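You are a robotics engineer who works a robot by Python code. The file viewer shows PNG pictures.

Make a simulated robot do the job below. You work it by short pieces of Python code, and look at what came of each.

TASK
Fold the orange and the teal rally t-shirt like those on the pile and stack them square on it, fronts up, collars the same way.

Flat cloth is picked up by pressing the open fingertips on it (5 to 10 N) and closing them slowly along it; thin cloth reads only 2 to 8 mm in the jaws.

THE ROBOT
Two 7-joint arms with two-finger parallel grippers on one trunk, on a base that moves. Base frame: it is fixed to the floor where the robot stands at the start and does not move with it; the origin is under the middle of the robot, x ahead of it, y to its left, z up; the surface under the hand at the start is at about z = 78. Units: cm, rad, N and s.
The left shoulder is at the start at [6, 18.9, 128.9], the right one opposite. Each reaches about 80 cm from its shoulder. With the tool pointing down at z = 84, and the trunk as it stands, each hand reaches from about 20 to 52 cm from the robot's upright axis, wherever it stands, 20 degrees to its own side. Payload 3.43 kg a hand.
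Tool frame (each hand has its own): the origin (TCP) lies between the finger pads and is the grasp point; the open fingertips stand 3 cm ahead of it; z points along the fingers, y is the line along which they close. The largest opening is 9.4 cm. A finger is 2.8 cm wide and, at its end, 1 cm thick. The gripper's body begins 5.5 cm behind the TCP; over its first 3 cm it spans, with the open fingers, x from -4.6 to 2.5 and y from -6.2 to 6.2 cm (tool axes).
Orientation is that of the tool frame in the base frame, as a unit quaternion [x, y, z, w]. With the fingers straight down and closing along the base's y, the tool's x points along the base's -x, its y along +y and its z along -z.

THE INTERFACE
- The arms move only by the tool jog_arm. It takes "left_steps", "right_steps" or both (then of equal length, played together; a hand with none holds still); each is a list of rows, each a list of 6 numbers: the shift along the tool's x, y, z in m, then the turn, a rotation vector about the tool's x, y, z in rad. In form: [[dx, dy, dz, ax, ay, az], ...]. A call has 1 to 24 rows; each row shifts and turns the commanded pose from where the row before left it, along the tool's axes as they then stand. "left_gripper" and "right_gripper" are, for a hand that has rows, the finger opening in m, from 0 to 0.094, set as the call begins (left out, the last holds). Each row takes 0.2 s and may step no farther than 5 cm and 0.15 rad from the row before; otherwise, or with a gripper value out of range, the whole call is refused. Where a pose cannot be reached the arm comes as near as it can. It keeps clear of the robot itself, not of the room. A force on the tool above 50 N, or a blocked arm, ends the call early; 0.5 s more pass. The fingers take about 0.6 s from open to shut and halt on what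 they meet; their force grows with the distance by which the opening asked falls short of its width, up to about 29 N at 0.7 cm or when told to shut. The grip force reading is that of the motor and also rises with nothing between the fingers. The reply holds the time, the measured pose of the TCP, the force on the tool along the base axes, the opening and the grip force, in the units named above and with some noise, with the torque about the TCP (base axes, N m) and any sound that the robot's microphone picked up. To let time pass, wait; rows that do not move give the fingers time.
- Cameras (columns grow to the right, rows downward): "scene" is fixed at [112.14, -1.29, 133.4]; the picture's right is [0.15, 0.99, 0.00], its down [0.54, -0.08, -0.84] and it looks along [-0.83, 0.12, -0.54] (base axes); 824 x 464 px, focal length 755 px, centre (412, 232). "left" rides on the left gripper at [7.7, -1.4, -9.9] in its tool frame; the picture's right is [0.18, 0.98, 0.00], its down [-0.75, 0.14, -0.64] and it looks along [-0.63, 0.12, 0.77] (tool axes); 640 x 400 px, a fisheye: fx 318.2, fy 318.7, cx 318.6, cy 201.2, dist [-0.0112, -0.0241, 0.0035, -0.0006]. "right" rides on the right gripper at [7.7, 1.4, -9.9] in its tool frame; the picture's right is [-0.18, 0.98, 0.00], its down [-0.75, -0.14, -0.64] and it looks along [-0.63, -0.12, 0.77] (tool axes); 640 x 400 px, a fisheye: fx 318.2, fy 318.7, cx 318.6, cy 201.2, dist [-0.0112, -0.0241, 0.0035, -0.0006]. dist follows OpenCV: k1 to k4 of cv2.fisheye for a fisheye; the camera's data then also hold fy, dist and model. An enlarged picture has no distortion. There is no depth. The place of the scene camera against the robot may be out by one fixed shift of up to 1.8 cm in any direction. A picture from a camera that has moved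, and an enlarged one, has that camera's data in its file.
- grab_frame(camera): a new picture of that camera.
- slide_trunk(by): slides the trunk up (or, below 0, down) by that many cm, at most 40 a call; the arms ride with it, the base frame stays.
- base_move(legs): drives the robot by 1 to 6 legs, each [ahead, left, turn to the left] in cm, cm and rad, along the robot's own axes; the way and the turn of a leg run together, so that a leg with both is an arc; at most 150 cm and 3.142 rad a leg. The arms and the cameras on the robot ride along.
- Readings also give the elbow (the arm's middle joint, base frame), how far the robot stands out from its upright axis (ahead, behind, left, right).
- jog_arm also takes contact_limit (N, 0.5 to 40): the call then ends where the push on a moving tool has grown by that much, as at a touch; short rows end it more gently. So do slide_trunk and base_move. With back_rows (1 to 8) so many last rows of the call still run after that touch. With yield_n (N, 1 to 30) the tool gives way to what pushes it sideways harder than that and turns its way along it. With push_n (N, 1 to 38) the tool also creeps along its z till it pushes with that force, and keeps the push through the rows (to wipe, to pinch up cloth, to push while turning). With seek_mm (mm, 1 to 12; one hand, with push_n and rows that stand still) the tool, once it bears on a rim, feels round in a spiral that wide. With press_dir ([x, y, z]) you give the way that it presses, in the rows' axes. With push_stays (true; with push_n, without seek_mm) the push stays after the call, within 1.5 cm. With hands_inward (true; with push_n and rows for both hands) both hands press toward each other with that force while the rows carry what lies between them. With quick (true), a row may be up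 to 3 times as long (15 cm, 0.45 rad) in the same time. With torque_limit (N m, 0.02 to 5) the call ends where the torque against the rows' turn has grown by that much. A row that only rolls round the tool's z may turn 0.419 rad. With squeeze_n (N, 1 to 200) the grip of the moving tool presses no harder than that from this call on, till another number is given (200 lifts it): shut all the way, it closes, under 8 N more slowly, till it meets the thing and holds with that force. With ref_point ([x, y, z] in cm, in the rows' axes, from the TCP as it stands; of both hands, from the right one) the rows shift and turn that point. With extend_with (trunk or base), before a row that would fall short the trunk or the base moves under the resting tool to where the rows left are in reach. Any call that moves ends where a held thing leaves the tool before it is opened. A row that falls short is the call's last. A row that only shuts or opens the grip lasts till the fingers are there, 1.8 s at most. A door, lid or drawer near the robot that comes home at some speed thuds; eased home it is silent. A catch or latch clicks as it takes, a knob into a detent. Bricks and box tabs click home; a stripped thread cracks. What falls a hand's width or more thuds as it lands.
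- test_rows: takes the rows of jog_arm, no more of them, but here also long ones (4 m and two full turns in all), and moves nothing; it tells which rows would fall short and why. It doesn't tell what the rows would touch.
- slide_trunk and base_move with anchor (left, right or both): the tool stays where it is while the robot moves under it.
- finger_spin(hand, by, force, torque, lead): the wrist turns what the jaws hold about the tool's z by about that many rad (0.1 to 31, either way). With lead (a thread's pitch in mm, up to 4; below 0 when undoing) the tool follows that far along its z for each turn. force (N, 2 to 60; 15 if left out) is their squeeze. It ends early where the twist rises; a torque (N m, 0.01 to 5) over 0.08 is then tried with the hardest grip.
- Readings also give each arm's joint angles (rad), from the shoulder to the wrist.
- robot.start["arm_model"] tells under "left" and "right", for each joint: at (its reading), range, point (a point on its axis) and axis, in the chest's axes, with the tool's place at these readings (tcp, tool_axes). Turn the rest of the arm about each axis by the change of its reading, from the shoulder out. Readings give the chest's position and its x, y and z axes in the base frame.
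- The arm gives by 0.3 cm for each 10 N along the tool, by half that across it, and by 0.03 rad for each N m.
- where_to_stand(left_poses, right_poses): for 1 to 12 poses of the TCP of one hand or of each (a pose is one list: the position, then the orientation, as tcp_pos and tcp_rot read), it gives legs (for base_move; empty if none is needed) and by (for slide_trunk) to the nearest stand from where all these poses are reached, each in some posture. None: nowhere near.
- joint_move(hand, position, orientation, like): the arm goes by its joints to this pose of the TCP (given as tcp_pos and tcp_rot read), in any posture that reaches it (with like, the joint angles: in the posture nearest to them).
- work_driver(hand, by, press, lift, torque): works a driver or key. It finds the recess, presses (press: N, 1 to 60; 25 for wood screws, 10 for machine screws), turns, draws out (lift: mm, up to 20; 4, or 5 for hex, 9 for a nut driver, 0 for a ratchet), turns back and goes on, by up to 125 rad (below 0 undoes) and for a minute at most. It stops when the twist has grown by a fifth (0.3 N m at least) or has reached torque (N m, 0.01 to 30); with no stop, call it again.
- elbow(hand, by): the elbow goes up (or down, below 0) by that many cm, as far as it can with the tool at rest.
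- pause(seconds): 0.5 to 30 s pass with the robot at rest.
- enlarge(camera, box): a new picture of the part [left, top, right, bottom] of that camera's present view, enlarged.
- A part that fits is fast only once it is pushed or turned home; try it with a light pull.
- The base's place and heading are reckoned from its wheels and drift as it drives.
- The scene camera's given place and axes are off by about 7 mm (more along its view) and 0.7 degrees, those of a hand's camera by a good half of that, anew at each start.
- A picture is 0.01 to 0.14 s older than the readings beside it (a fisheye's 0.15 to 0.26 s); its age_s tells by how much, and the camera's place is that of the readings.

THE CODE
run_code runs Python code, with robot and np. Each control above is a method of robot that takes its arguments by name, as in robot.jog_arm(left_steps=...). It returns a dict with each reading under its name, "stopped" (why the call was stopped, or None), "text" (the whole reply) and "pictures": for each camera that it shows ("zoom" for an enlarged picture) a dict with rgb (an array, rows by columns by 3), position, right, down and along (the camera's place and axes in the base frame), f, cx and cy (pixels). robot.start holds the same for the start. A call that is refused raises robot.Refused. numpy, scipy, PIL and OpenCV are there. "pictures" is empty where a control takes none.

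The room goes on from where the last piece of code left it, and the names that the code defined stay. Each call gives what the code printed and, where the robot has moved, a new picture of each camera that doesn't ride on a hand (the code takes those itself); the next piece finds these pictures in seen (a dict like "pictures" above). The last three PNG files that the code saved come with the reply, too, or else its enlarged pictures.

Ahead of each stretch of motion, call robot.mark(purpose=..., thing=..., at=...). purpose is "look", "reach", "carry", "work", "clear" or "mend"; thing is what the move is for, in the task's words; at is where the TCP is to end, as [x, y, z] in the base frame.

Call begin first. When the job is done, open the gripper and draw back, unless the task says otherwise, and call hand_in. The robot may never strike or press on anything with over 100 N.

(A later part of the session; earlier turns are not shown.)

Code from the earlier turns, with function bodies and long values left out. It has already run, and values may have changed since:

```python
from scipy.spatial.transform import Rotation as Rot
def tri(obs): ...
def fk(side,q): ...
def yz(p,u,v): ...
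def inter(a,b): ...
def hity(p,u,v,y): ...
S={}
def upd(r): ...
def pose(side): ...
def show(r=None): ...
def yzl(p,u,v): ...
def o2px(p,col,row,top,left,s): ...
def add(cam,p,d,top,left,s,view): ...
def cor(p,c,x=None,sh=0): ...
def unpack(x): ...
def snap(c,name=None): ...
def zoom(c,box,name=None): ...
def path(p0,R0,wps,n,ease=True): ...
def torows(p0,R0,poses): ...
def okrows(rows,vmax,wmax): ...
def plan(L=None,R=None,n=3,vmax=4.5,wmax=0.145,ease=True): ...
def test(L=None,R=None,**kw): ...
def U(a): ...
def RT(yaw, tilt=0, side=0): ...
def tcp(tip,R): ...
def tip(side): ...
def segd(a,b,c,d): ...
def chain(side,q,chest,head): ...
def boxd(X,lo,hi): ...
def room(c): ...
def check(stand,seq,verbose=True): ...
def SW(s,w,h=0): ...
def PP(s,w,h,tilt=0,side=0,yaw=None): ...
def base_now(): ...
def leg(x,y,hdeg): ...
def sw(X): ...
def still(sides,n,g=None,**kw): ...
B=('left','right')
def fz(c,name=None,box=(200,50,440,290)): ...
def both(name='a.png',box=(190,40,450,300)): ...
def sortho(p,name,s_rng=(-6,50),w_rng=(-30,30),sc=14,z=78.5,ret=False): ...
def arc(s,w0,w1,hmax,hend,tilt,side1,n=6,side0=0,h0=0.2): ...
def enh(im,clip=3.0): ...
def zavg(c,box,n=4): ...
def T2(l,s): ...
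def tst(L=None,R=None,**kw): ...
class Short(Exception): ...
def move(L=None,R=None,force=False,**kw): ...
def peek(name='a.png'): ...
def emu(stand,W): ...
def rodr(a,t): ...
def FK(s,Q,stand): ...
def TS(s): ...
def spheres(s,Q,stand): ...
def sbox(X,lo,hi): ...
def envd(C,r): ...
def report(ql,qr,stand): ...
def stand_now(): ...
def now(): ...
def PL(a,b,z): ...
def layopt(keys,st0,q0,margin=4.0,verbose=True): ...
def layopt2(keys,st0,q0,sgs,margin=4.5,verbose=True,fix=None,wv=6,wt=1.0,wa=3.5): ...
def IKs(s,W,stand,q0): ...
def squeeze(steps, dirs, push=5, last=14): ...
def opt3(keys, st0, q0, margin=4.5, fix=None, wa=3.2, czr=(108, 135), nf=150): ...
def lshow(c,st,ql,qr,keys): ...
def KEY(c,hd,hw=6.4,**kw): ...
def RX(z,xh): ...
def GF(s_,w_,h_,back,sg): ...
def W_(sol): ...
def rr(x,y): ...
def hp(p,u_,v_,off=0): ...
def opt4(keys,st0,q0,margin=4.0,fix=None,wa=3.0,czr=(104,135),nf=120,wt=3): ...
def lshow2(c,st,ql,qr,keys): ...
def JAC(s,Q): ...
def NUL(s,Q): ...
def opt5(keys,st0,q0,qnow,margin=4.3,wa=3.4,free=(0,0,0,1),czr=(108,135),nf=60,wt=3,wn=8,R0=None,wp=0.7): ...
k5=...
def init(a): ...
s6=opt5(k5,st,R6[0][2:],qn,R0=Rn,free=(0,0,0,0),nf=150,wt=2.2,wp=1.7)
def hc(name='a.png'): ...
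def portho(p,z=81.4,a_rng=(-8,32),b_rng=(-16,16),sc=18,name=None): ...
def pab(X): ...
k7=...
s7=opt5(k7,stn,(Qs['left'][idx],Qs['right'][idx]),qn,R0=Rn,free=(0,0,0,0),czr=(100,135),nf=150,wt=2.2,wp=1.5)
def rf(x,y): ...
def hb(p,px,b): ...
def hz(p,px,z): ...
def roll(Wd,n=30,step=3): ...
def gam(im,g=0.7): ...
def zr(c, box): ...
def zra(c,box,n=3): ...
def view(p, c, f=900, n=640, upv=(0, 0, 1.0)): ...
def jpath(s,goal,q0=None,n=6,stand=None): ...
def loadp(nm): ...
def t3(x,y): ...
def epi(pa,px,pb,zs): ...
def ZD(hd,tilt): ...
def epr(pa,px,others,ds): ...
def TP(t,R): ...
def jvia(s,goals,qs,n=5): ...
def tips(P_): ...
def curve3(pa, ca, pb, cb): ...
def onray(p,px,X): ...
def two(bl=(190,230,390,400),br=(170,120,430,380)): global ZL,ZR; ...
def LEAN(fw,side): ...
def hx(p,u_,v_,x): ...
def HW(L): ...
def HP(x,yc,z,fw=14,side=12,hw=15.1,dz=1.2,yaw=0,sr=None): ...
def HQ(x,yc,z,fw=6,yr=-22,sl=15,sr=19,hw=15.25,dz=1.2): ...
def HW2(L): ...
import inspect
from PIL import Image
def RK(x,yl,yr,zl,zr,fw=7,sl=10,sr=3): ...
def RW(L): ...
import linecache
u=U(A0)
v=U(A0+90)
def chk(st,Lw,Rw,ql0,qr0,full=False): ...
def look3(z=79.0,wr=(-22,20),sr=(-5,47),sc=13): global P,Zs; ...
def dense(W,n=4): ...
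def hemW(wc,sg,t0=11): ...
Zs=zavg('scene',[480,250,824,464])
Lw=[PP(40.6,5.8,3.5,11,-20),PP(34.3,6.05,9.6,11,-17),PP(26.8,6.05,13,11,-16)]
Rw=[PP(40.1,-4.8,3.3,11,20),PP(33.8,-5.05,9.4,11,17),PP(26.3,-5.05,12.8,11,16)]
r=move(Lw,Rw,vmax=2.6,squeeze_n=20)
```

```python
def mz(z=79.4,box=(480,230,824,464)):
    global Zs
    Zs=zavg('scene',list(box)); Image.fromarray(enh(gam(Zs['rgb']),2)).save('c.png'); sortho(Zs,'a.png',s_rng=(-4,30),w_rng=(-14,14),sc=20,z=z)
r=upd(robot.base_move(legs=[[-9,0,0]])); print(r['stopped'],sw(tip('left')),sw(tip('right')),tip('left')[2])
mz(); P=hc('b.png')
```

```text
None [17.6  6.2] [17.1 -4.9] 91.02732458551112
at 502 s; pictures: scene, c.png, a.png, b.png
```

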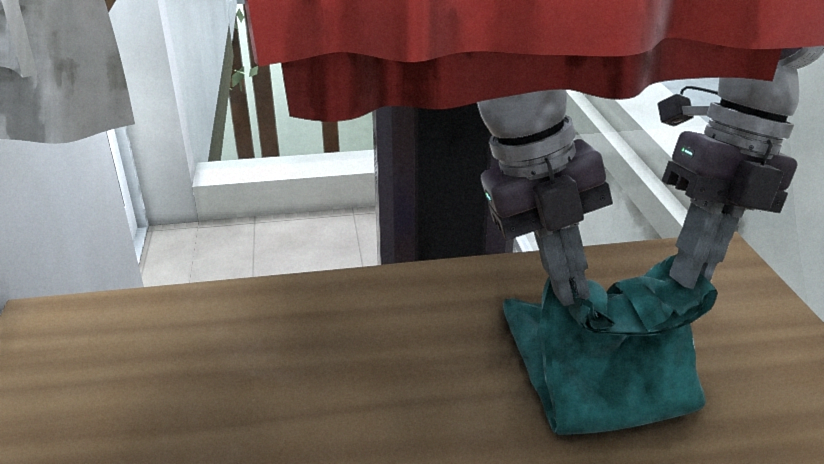

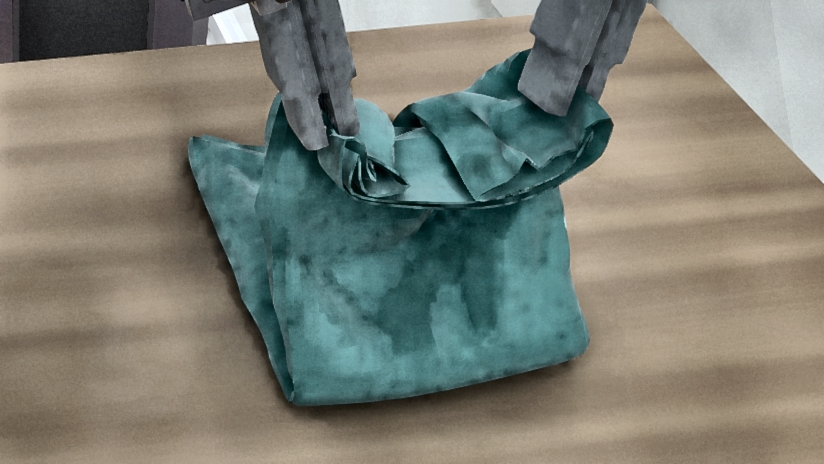

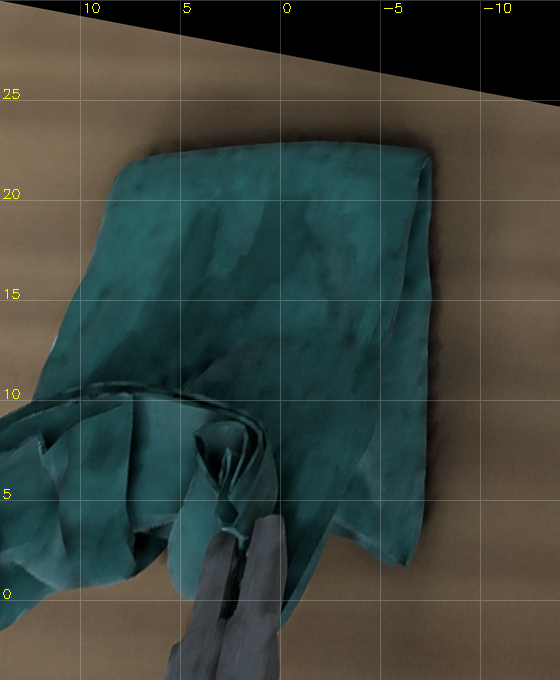

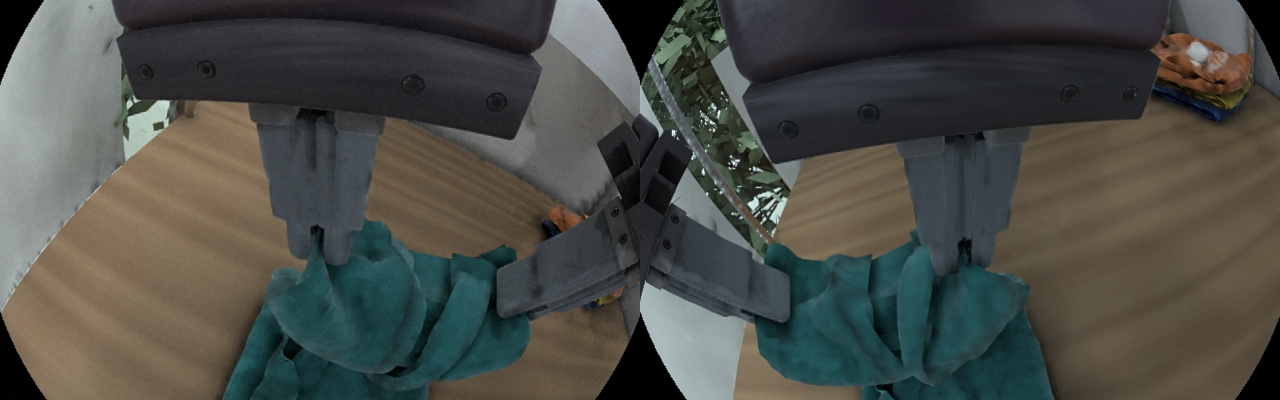

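```python
Lw=[PP(17.2,6.1,10.8,12,-16),PP(14.7,6.1,8.0,15,-16),PP(12.6,6.1,5.4,18,-16)]
Rw=[PP(16.9,-5.0,10.6,12,16),PP(14.5,-5.0,7.8,15,16),PP(12.4,-5.0,5.2,18,16)]
Q=roll({'left':Lw,'right':Rw},n=12,step=4); ok=tst(Lw,Rw,vmax=1.8); print(ok)
if ok[0] and abs(Q['left'][-1][4])<2 and abs(Q['right'][-1][4])<2:
    r=move(Lw,Rw,vmax=1.6); mz(); P=hc('b.png')
```

```text
left ikerr 0.0 [-0.09  0.13  1.64  1.05  1.72  0.23 -1.52]
right ikerr 0.0 [-0.38  0.2   1.64  0.9   1.53  0.14 -1.1 ]
L glass 8.3 table 16.2 | R table 16.0 shelf 18.2 |  arms 4.1
L glass 8.3 table 13.9 | R table 13.6 shelf 18.4 |  arms 4.1
L glass 8.3 table 11.4 | R table 11.2 shelf 18.4 |  arms 4.0
(True, 'every row is in reach')
left [54.76 33.38 86.41] z [ 0.31 -0.25 -0.92] y [-0.02  0.96 -0.27] F [-0.2, 0.5, 0.6] gap 0.36 g 17.6 elb [36.1, 39.8, 130.13] q [-0.1   0.09  1.65  1.07  1.67  0.22 -1.46]
right [54.76 20.69 86.2 ] z [ 0.3   0.27 -0.91] y [-0.02  0.96  0.28] F [0.3, 0.3, 0.1] gap 0.42 g 15.3 elb [37.19, 10.69, 129.91] q [-0.38  0.24  1.48  1.09  1.99  0.16 -1.57]
base [13.21, 22.85, -0.004] chest [13.73, 22.76, 119.82] t 503.8
err {'left': (array([-0.07, -0.05,  0.07]), 0.006), 'right': (array([-0.13, -0.07,  0.06]), 0.004)}
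at 506 s; pictures: scene, c.png, a.png, b.png
```

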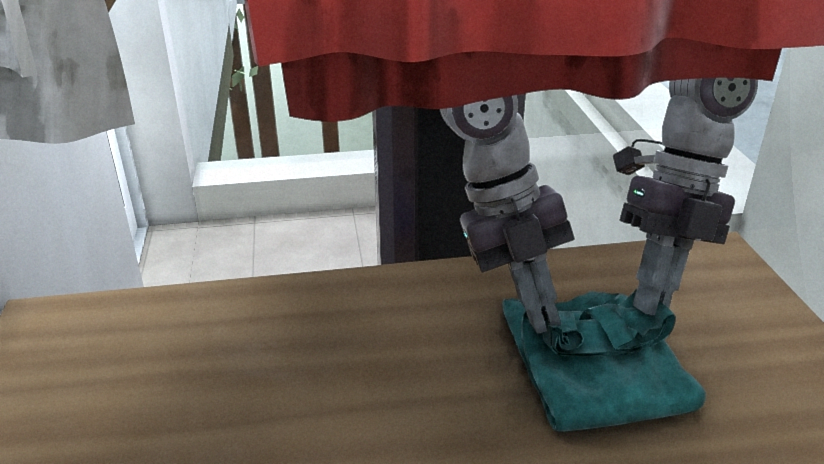

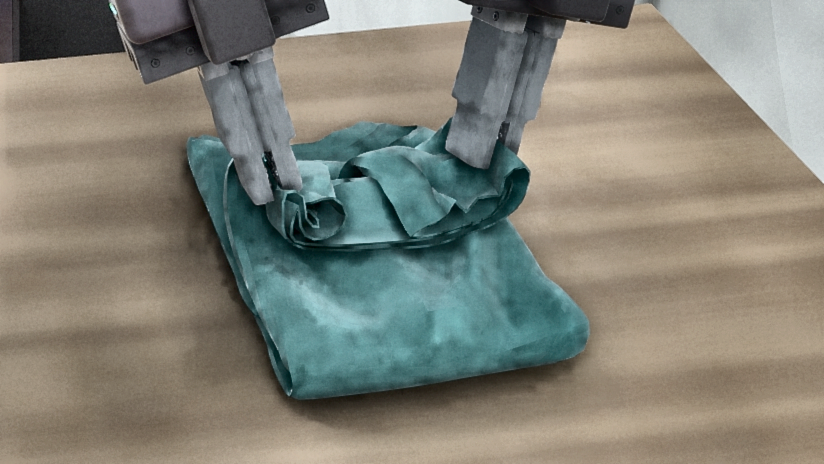

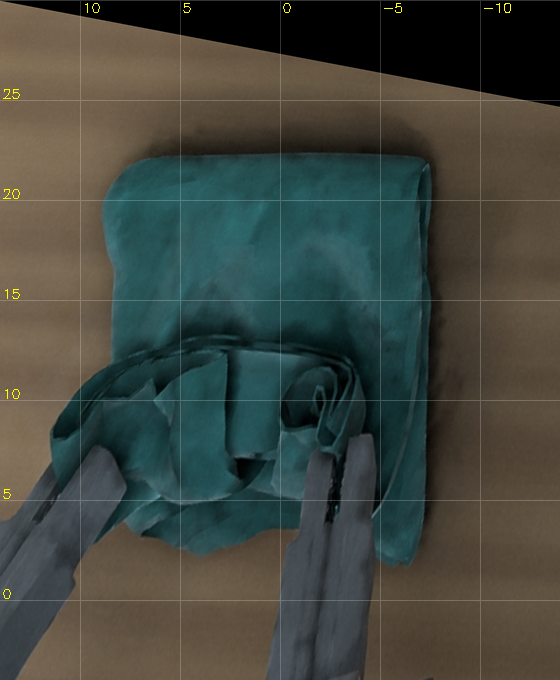

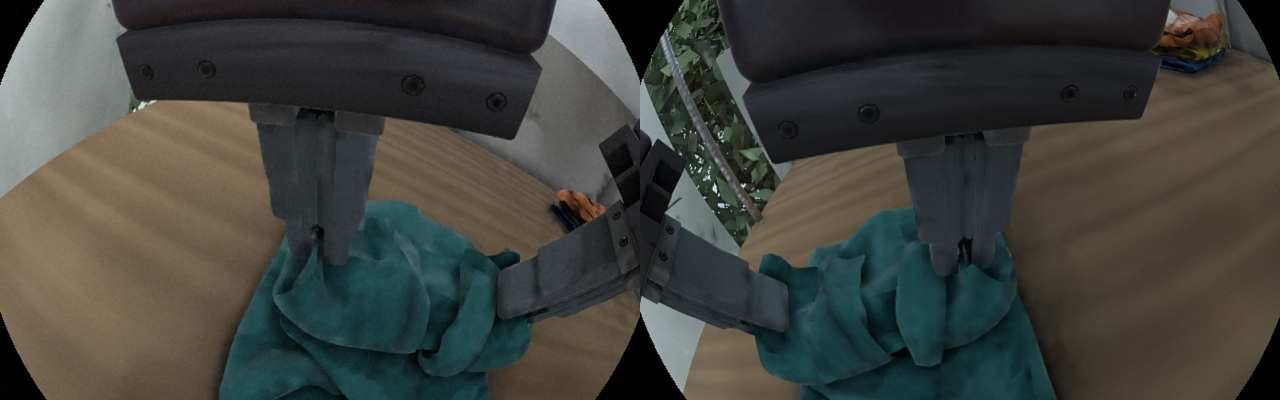

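```python
Lw=[PP(12.4,6.5,6.0,17,-16),PP(12.4,7.2,9.3,12,-13),PP(12,7.5,12.5,4,-9)]
Rw=[PP(12.2,-5.4,5.8,17,16),PP(12.2,-6.1,9.1,12,13),PP(11.8,-6.5,12.5,4,9)]
Q=roll({'left':Lw,'right':Rw},n=12,step=4); ok=tst(Lw,Rw,vmax=1.8); print(ok)
robot.mark(purpose='clear',thing='teal rally t-shirt, hem',at=[float(x) for x in Lw[-1][0]])
r=move(Lw,Rw,gl=3.6,gr=3.6,vmax=1.7); mz(); P=hc('b.png')
```

```text
left ikerr 0.0 [-0.11  0.62  0.35  1.93  0.79  0.21 -0.64]
right ikerr 0.0 [-0.36  0.86 -0.05  2.06  0.7   0.2  -0.34]
L glass 8.3 table 14.2 | R table 14.1 shelf 18.5 |  arms 5.2
L glass 8.3 table 17.1 | R table 17.0 shelf 18.2 |  arms 5.0
L glass 8.3 table 17.8 | R table 17.8 shelf 18.4 |  arms 4.4
(True, 'every row is in reach')
left [54.91 34.59 93.59] z [ 0.08 -0.16 -0.98] y [-0.02  0.99 -0.16] F [-0.1, 0.1, 0.4] gap 3.56 g 0.0 elb [43.5, 38.91, 139.81] q [-0.11  0.61  0.33  1.97  0.83  0.2  -0.67]
right [55.06 19.64 93.64] z [ 0.07  0.16 -0.99] y [-0.02  0.99  0.15] F [-0.2, 0.3, 0.0] gap 3.61 g 0.1 elb [43.61, 12.78, 139.49] q [-0.36  0.9  -0.16  2.13  0.69  0.19 -0.34]
base [13.21, 22.85, -0.004] chest [13.82, 22.77, 119.82] t 508.4
err {'left': (array([-0.01,  0.08, -0.07]), 0.005), 'right': (array([ 0.03,  0.06, -0.02]), 0.002)}
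at 508 s; pictures: scene, c.png, a.png, b.png
```

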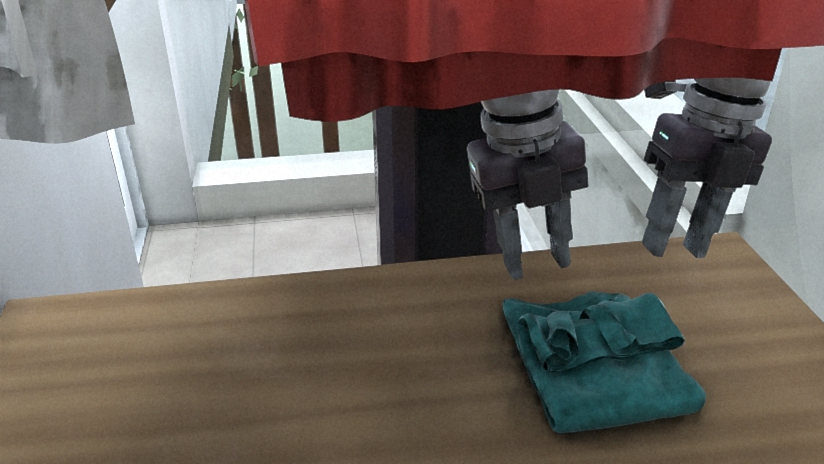

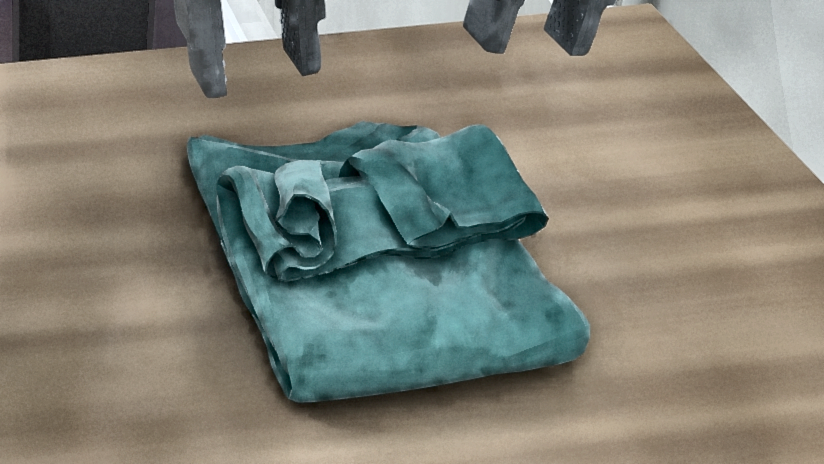

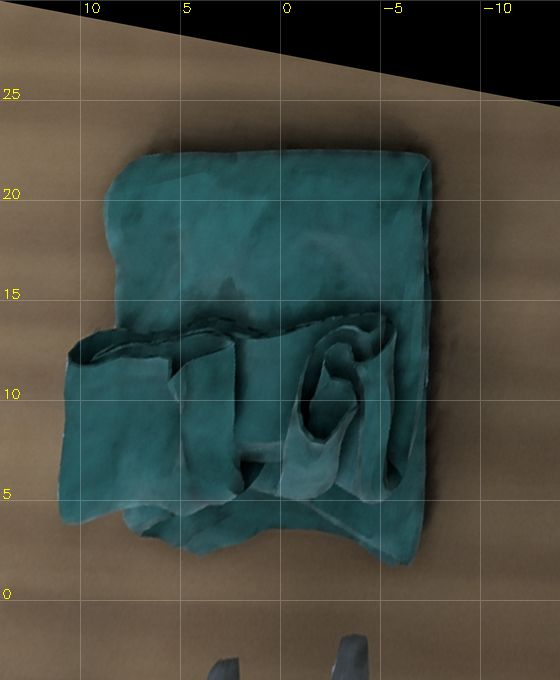

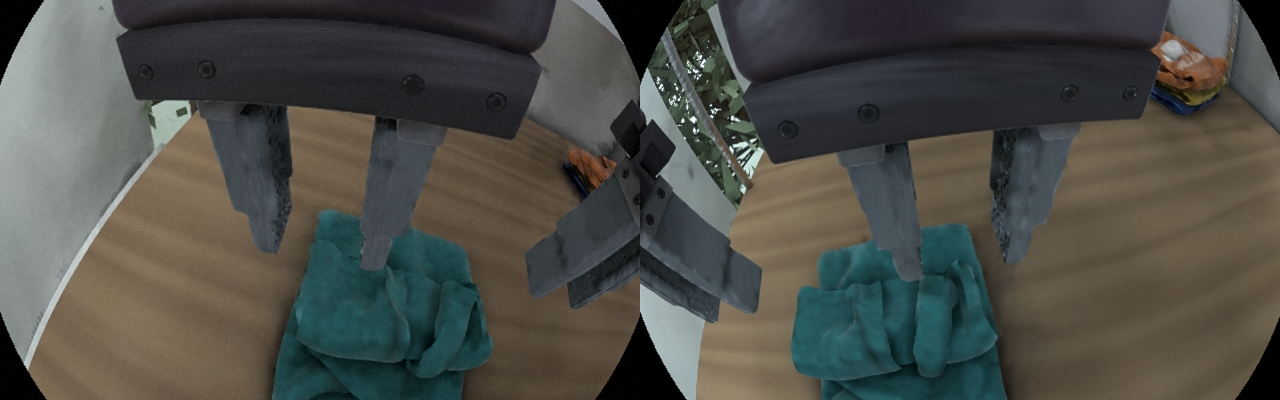

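```python
stG=(27.6,22.3,-3.8,119.8)
ql0=np.array([S['left_joint angles']]); qr0=np.array([S['right_joint angles']])
pl,Rl,_=FK('left',ql0,stG); pr,Rr,_=FK('right',qr0,stG); print(pl.round(1),pr.round(1))
L0=[(pl[0],Rot.from_matrix(Rl[0])),GF(21.5,6.8,6.8,22,1),GF(20.7,6.65,2.0,22,1),GF(19,6.65,0.9,30,1)]
R0=[(pr[0],Rot.from_matrix(Rr[0])),GF(21.5,-5.9,6.8,22,-1),GF(20.7,-5.75,1.9,22,-1),GF(19,-5.75,0.9,30,-1)]
for cz in (119.8,118):
    st=stG[:3]+(cz,)
    ql,El=IKs('left',dense(L0,6),st,ql0[0]); qr,Er=IKs('right',dense(R0,6),st,qr0[0]); print(max(El),max(Er)); print(np.c_[ql,qr][::2].round(2).tolist()); report(ql[::3],qr[::3],st)
```

```text
[[69.2 31.5 94.2]] [[68.4 16.6 94.2]]
0.0 0.0
[[-0.11, 0.61, 0.33, 1.97, 0.83, 0.2, -0.67, -0.36, 0.9, -0.16, 2.13, 0.69, 0.19, -0.34], [-0.07, 0.65, 0.3, 1.94, 0.69, 0.29, -0.76, -0.36, 0.93, -0.18, 2.08, 0.61, 0.3, -0.47], [-0.05, 0.68, 0.28, 1.9, 0.57, 0.38, -0.87, -0.36, 0.97, -0.19, 2.02, 0.54, 0.4, -0.6], [-0.04, 0.72, 0.27, 1.86, 0.47, 0.46, -0.98, -0.37, 1.01, -0.2, 1.96, 0.47, 0.49, -0.73], [-0.04, 0.76, 0.27, 1.82, 0.39, 0.52, -1.1, -0.39, 1.06, -0.21, 1.89, 0.41, 0.58, -0.87], [-0.05, 0.81, 0.26, 1.77, 0.31, 0.57, -1.22, -0.41, 1.12, -0.21, 1.82, 0.35, 0.66, -1.01], [-0.07, 0.87, 0.26, 1.73, 0.23, 0.61, -1.33, -0.43, 1.18, -0.22, 1.75, 0.29, 0.73, -1.14], [-0.1, 0.92, 0.26, 1.69, 0.15, 0.64, -1.44, -0.46, 1.24, -0.22, 1.68, 0.23, 0.79, -1.28], [-0.11, 1.03, 0.28, 1.62, 0.14, 0.6, -1.5, -0.48, 1.34, -0.2, 1.61, 0.21, 0.77, -1.35], [-0.11, 1.18, 0.26, 1.5, 0.15, 0.73, -1.51, -0.48, 1.48, -0.21, 1.46, 0.24, 0.91, -1.38]]
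L line 9.1 glass 9.1 | R line 10.0 shelf 11.7 |  arms 4.4
L line 7.5 glass 9.1 | R line 8.2 shelf 11.7 |  arms 4.9
L line 6.5 glass 9.1 | R line 6.8 shelf 11.7 |  arms 5.4
L line 6.4 glass 9.1 | R line 6.4 shelf 11.7 |  arms 6.0
L line 6.7 glass 9.1 | R line 6.9 shelf 11.7 |  arms 4.6
L line 7.3 glass 9.1 | R line 8.0 shelf 11.7 |  arms 2.5
L table 5.5 line 8.7 | R table 5.5 line 10.9 |  arms 2.2
0.0 0.0
[[-0.11, 0.6, 0.26, 2.02, 0.72, 0.23, -0.56, -0.36, 0.86, -0.18, 2.15, 0.58, 0.23, -0.22], [-0.07, 0.62, 0.25, 1.98, 0.62, 0.32, -0.69, -0.36, 0.89, -0.19, 2.1, 0.54, 0.33, -0.39], [-0.05, 0.65, 0.24, 1.94, 0.53, 0.41, -0.82, -0.36, 0.92, -0.2, 2.04, 0.5, 0.43, -0.55], [-0.04, 0.69, 0.23, 1.9, 0.45, 0.49, -0.95, -0.37, 0.97, -0.21, 1.98, 0.45, 0.53, -0.7], [-0.04, 0.73, 0.22, 1.86, 0.37, 0.55, -1.08, -0.39, 1.02, -0.22, 1.91, 0.39, 0.61, -0.85], [-0.05, 0.78, 0.22, 1.81, 0.29, 0.6, -1.2, -0.41, 1.08, -0.23, 1.84, 0.34, 0.69, -0.99], [-0.07, 0.83, 0.22, 1.77, 0.22, 0.64, -1.32, -0.43, 1.13, -0.23, 1.78, 0.28, 0.76, -1.13], [-0.1, 0.89, 0.22, 1.73, 0.15, 0.66, -1.44, -0.46, 1.2, -0.23, 1.71, 0.22, 0.81, -1.27], [-0.11, 0.99, 0.25, 1.67, 0.13, 0.61, -1.49, -0.48, 1.29, -0.21, 1.64, 0.21, 0.78, -1.35], [-0.11, 1.13, 0.23, 1.56, 0.15, 0.74, -1.51, -0.48, 1.43, -0.21, 1.51, 0.24, 0.92, -1.38]]
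L line 9.1 glass 9.1 | R line 10.0 shelf 11.7 |  arms 4.4
L line 7.5 glass 9.1 | R line 8.2 shelf 11.7 |  arms 4.9
L line 6.5 glass 9.1 | R line 6.8 shelf 11.7 |  arms 5.4
L line 6.4 glass 9.1 | R line 6.4 shelf 11.7 |  arms 6.0
L line 6.8 glass 9.1 | R line 7.0 shelf 11.7 |  arms 4.6
L line 7.5 glass 9.1 | R line 8.2 shelf 11.7 |  arms 2.5
L table 5.5 line 8.8 | R table 5.5 line 11.0 |  arms 2.2
at 508 s; pictures: none, as the robot has not moved
```

```python
def GF2(s_,w_,h_,back,sg,side=2.5):
    R=RX(-u*np.tan(np.radians(back))-sg*v*np.tan(np.radians(side))+np.array([0,0,-1.]),sg*v); return (tcp(SW(s_,w_,h_),R),R)
robot.mark(purpose='reach',thing='folded teal rally t-shirt, at its fold',at=[float(x) for x in GF2(20.7,6.65,2.0,22,1)[0]])
r=upd(robot.base_move(legs=[leg(27.2,22.4,-3.8)])); print(r['stopped'],stand_now())
Lw=[GF2(21.6,6.7,6.5,22,1)]; Rw=[GF2(21.6,-5.8,6.5,22,-1)]
Q=roll({'left':Lw,'right':Rw},n=12,step=4); ok=tst(Lw,Rw); print(ok)
if ok[0]:
    r=move(Lw,Rw,gl=4.4,gr=4.4)
    P=hc('b.png')
    Image.fromarray(np.hstack([sortho(P[c],None,s_rng=(8,28),w_rng=(-12,12),sc=26,z=79.3,ret=True) for c in B])).save('a.png')
```

```text
None (27.87, 22.33, np.float64(-3.910496996048685), 119.81)
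left ikerr 0.0 [-0.09  0.93  0.32  1.64  0.18  0.64 -1.55]
right ikerr 0.0 [-0.46  1.27 -0.2   1.66  0.25  0.78 -1.4 ]
L line 8.0 glass 9.1 | R line 8.5 shelf 11.6 |  arms 5.5
L line 7.4 glass 9.1 | R line 7.8 shelf 11.6 |  arms 6.7
L line 7.2 glass 9.1 | R line 7.9 shelf 11.6 |  arms 3.3
(True, 'every row is in reach')
left [65.94 33.59 87.44] z [-0.37 -0.04 -0.93] y [ 0.93  0.02 -0.38] F [0.0, -0.4, 0.5] gap 4.37 g 0.0 elb [62.99, 36.09, 132.19] q [-0.09  0.89  0.35  1.64  0.18  0.64 -1.54]
right [66.26 20.89 87.5 ] z [-0.38  0.04 -0.93] y [-0.93 -0.02  0.38] F [0.2, -0.2, 0.0] gap 4.42 g 0.2 elb [60.6, 14.68, 130.3] q [-0.46  1.22 -0.15  1.65  0.25  0.78 -1.4 ]
base [27.39, 22.61, -0.068] chest [27.95, 22.31, 119.82] t 513.9
err {'left': (array([ 0.06, -0.01, -0.04]), 0.004), 'right': (array([0.12, 0.03, 0.02]), 0.006)}
at 514 s; pictures: scene, b.png, a.png
```

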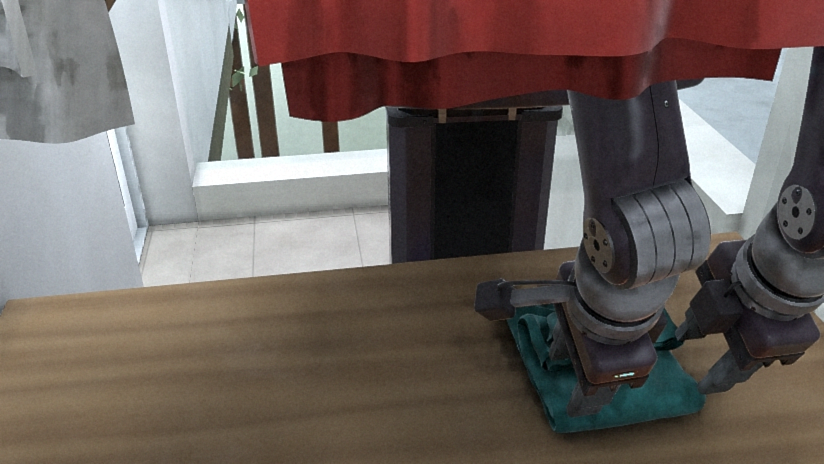

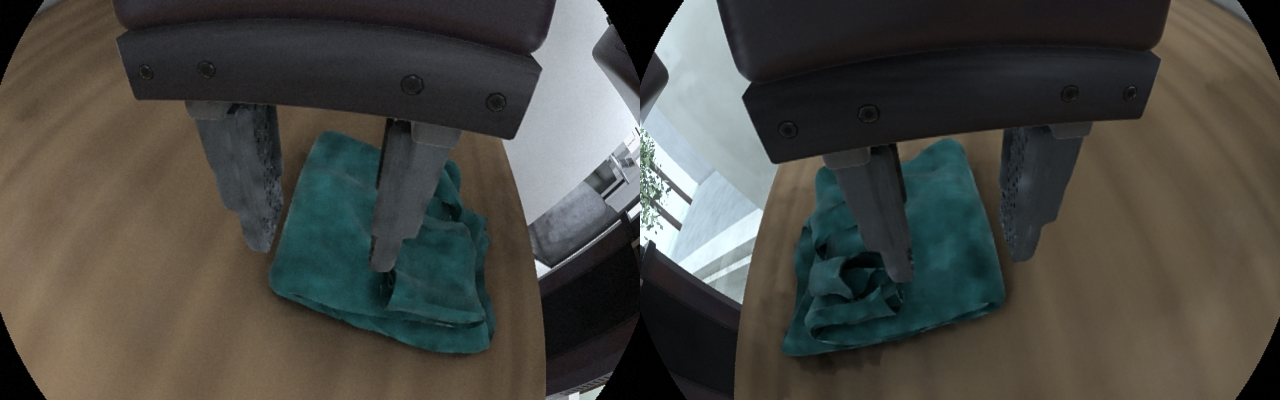

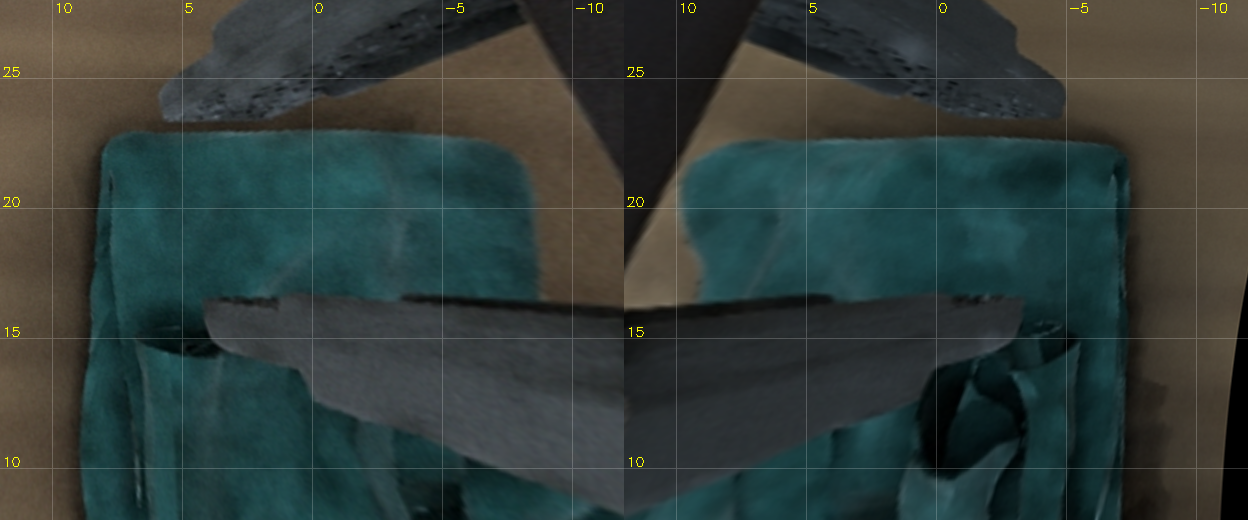

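```python
Lw=[GF2(21.55,6.55,2.1,22,1)]; Rw=[GF2(21.2,-5.8,1.9,22,-1)]
print(tst(Lw,Rw))
r=move(Lw,Rw,vmax=1.8,quiet=True); print(S['left_ft_force'],S['right_ft_force'])
r=still(B,7,push_n=6); print(r['stopped'],sw(tip('left')),tip('left')[2],S['left_ft_force'],sw(tip('right')),tip('right')[2],S['right_ft_force'])
two((190,130,450,390),(190,130,450,390))
```

```text
(True, 'every row is in reach')
[-0.2, -0.2, 0.4] [0.0, -0.3, -0.2]
None [21.2  6.4] 79.29029734893359 [1.3, 1.8, 10.2] [20.8 -5.8] 79.17889116667716 [0.6, -0.1, 7.0]
at 517 s; pictures: scene, a.png
```

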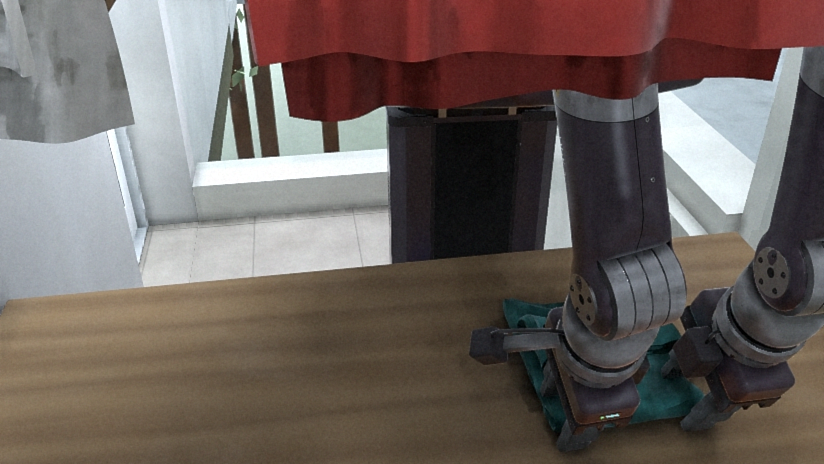

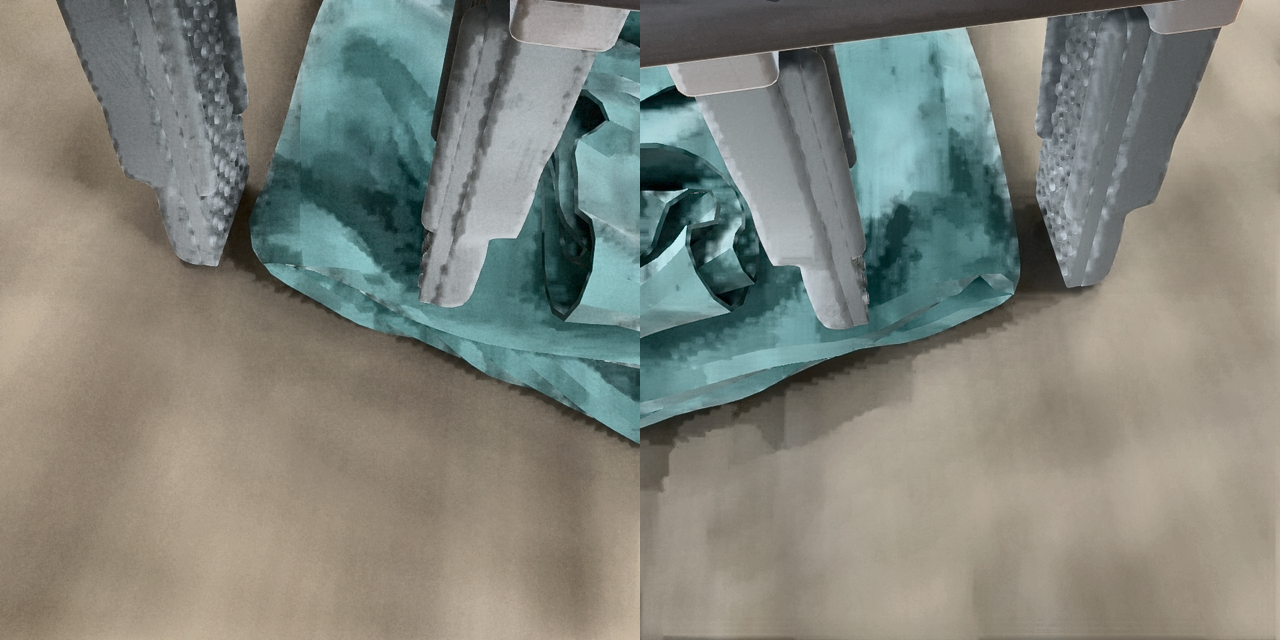

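```python
robot.mark(purpose='work',thing='folded teal rally t-shirt, grip the fold',at=[float(x) for x in pose('left')[0]])
squeeze([(2.9,0.7,3),(1.8,0.4,3),(0,0.3,2)],dict(left=-u,right=-u),push=5,last=22)
show(); print(sw(tip('left')),sw(tip('right')),tip('left'),tip('right'))
two((190,130,450,390),(190,130,450,390))
```

```text
2.9 None [(2.94, 0.8, [0.5, -0.4, 0.5], np.float64(79.25)), (2.86, 0.5, [0.4, -0.4, 0.0], np.float64(79.18))]
1.8 None [(1.69, 1.5, [0.5, -0.2, 1.3], np.float64(79.11)), (1.72, 0.8, [0.6, -0.1, 1.3], np.float64(78.9))]
0 None [(0.78, 22.0, [0.3, -0.9, 5.5], np.float64(79.16)), (0.73, 24.5, [0.6, -0.8, 4.9], np.float64(78.86))]
left [64.29 33.3  81.75] z [-0.5  -0.06 -0.86] y [ 0.86  0.02 -0.5 ] F [0.3, -0.9, 5.5] gap 0.78 g 22.0 elb [65.01, 35.91, 125.6] q [-0.09  1.12  0.34  1.46  0.2   0.75 -1.56]
right [64.1  20.9  81.46] z [-0.5   0.02 -0.87] y [-0.87 -0.02  0.5 ] F [0.6, -0.8, 4.9] gap 0.73 g 24.5 elb [61.91, 15.31, 123.61] q [-0.46  1.42 -0.12  1.46  0.28  0.88 -1.43]
base [27.39, 22.61, -0.068] chest [27.88, 22.3, 119.82] t 520.3
[19.6  6.4] [19.2 -5.7] [62.78482492 33.13418133 79.1602216 ] [62.61140318 20.97410421 78.85642782]
at 523 s; pictures: scene, a.png
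```

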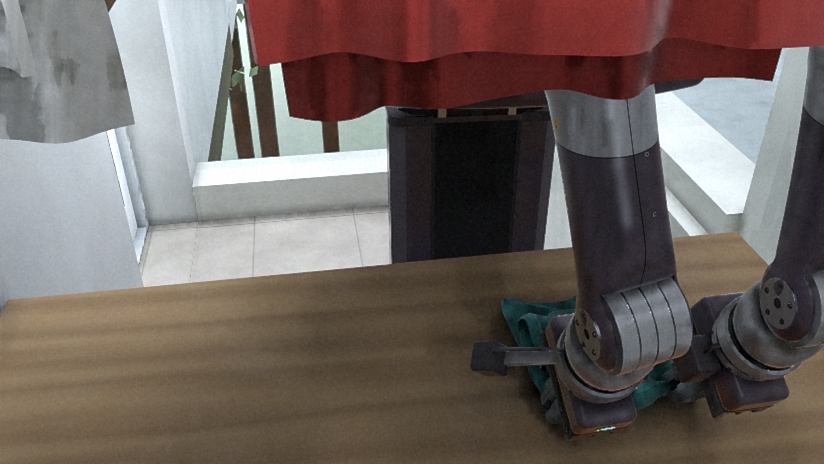

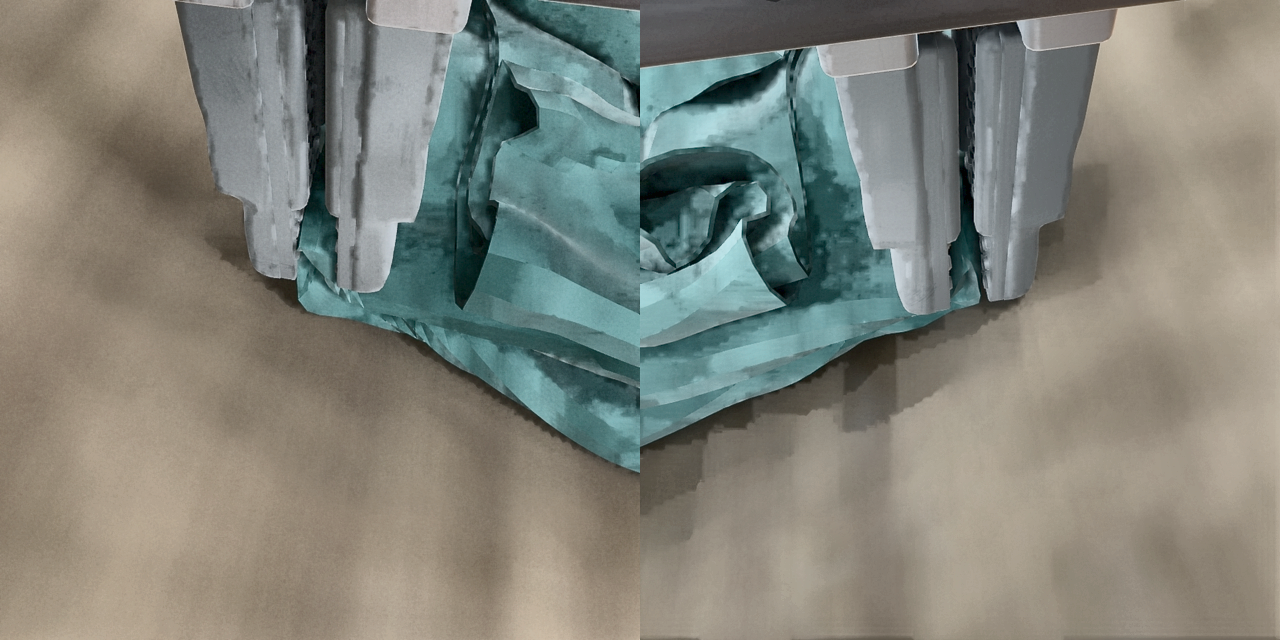

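```python
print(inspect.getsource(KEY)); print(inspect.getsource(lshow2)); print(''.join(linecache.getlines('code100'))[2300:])
lshow2(*s6,k5); lshow2(*s7,k7)
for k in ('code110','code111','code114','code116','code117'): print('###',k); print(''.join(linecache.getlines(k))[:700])
```

```text
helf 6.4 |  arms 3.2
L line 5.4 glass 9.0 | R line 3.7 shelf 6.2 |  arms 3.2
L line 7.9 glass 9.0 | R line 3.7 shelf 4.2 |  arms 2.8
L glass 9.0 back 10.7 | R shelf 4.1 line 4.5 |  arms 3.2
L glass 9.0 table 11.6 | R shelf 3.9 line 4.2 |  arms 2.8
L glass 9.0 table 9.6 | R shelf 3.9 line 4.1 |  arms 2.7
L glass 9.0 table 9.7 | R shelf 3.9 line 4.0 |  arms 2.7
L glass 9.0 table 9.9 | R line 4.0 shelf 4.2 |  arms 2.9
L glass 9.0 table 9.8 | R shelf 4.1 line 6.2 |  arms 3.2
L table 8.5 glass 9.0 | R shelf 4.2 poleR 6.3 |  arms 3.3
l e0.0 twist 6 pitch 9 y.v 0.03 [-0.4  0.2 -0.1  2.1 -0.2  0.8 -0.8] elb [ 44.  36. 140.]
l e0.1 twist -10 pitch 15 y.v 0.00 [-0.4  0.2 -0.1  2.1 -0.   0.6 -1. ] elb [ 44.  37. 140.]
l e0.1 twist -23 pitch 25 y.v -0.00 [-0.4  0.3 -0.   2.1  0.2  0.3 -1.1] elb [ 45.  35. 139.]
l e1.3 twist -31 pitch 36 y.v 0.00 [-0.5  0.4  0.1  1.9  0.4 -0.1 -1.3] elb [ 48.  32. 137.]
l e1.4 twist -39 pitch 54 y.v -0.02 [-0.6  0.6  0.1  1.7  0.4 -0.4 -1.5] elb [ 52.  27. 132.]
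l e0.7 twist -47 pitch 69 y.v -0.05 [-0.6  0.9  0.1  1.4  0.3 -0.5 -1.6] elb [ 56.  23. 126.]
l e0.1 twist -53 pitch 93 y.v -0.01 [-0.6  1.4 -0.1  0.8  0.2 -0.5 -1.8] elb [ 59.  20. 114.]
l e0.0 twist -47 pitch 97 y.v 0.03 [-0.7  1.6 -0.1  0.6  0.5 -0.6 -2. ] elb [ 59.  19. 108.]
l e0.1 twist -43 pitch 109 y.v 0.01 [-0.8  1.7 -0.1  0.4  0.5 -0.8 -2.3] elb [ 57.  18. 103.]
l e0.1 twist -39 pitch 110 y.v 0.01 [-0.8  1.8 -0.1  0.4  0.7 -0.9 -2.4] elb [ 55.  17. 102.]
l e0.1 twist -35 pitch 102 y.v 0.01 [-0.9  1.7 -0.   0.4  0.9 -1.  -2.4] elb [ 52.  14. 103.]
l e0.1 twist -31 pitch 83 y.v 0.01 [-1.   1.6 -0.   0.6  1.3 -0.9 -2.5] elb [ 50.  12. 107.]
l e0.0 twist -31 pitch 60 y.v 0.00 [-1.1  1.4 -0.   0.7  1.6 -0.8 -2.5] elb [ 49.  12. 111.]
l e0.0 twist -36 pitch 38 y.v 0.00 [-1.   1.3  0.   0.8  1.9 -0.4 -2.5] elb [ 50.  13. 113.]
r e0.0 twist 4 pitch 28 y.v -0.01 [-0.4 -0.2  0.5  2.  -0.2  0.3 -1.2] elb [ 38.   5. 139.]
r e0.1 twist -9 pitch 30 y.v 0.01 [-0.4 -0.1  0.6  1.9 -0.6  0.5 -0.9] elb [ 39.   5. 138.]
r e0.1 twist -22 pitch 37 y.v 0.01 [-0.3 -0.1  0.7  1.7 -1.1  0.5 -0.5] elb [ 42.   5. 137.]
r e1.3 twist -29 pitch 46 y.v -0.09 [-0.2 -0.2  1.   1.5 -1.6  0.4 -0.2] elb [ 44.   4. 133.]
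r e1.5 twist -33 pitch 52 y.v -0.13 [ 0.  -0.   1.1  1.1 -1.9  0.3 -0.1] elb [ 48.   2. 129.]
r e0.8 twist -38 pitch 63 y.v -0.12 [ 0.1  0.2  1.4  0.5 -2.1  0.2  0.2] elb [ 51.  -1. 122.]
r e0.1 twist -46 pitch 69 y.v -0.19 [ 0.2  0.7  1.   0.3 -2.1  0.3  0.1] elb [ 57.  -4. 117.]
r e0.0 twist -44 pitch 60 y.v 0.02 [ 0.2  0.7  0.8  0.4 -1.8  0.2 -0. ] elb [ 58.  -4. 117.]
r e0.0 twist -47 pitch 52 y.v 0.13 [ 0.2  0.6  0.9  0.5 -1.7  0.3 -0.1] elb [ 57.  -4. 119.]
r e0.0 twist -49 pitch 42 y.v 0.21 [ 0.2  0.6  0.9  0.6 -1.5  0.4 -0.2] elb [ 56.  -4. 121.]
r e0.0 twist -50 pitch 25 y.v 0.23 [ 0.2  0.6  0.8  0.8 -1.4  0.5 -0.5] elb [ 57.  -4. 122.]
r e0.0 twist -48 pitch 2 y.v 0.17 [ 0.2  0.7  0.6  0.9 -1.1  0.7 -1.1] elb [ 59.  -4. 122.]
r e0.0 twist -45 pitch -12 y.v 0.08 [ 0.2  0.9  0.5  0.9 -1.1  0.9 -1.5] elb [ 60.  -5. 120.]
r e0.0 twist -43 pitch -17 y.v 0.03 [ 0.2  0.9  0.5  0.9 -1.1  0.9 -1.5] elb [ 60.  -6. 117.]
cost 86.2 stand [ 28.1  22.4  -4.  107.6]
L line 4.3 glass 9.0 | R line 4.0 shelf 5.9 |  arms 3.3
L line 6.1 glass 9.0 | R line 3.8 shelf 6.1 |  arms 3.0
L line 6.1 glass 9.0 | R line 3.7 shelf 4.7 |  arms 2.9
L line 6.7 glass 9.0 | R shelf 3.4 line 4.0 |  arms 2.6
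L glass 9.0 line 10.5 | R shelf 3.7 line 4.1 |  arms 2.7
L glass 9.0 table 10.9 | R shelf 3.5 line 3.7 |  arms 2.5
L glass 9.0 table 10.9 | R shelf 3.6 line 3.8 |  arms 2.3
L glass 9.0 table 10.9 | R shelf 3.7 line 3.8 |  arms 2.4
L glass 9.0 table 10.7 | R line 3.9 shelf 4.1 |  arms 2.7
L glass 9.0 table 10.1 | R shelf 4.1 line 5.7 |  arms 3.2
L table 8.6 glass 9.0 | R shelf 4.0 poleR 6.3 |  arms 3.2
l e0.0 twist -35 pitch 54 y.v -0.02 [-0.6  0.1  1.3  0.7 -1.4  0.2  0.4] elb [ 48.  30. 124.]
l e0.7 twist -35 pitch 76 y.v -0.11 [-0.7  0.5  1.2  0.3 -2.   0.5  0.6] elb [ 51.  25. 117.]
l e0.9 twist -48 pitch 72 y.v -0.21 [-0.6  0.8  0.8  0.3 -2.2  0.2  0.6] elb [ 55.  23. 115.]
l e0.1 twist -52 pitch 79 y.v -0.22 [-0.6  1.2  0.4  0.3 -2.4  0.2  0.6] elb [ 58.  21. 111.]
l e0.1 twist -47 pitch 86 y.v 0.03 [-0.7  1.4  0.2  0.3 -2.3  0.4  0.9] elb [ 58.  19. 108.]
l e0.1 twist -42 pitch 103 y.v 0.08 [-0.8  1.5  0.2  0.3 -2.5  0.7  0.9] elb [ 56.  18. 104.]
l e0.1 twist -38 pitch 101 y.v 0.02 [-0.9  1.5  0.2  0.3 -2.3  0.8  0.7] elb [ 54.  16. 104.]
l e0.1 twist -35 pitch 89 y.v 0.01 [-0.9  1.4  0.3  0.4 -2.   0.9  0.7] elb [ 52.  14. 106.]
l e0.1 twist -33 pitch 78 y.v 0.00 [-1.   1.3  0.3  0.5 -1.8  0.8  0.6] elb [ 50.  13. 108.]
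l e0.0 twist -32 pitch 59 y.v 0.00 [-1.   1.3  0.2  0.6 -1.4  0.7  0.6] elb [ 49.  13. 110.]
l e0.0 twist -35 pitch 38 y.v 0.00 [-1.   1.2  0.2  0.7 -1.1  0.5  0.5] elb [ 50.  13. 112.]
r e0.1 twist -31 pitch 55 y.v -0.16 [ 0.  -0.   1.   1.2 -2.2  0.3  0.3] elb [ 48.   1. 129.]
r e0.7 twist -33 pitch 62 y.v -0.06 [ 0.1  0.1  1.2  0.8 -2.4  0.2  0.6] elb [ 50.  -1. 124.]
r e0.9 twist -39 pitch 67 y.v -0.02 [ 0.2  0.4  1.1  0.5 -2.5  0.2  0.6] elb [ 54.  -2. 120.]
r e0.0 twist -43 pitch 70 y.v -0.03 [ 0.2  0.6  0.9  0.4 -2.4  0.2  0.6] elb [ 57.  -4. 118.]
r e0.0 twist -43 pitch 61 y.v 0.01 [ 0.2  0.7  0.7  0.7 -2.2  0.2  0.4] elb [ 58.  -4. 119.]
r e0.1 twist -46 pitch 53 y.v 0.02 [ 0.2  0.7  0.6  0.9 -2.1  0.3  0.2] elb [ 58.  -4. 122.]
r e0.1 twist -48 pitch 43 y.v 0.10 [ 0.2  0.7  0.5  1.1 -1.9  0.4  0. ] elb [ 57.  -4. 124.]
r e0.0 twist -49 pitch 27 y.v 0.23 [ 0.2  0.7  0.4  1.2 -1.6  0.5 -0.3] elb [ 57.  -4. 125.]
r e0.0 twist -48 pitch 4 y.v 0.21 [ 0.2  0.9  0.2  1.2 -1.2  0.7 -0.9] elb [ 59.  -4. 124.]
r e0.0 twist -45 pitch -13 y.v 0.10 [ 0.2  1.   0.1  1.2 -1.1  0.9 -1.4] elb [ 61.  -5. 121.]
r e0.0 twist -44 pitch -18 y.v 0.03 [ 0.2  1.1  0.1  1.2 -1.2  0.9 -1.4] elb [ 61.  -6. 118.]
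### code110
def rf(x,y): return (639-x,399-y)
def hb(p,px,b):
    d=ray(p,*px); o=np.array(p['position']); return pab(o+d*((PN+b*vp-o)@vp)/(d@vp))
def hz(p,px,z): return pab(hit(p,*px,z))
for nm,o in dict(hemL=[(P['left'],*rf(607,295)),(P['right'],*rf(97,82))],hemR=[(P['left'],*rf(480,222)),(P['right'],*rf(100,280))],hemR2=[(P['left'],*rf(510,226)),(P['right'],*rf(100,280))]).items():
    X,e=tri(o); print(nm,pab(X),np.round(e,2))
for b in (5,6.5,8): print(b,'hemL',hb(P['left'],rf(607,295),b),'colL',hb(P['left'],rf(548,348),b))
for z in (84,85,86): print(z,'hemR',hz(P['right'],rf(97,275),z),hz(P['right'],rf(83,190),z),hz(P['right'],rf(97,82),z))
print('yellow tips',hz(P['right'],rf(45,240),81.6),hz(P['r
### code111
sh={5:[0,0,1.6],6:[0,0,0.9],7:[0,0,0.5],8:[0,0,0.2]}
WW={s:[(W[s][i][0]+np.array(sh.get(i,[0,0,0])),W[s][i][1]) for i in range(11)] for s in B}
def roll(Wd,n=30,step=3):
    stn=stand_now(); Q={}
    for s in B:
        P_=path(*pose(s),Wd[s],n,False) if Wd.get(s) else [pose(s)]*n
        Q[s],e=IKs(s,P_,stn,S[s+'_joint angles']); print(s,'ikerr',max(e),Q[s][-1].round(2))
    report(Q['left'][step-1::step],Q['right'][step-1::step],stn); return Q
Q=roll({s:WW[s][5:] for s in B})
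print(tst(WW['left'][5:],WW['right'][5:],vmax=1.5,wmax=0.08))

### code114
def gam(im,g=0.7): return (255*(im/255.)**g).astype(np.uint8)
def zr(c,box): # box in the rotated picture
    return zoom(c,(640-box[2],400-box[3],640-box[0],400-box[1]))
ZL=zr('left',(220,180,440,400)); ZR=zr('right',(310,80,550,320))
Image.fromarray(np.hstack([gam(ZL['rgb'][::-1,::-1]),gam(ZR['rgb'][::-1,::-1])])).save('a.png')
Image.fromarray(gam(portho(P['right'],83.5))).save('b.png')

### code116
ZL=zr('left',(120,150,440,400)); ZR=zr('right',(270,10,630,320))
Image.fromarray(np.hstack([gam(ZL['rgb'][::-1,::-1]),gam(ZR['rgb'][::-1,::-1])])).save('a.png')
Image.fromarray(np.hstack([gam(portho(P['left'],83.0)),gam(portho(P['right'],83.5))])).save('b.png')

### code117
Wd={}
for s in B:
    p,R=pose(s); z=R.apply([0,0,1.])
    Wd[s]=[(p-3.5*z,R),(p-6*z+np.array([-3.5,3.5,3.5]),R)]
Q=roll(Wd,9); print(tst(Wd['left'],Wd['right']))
at 523 s; pictures: none, as the robot has not moved
```

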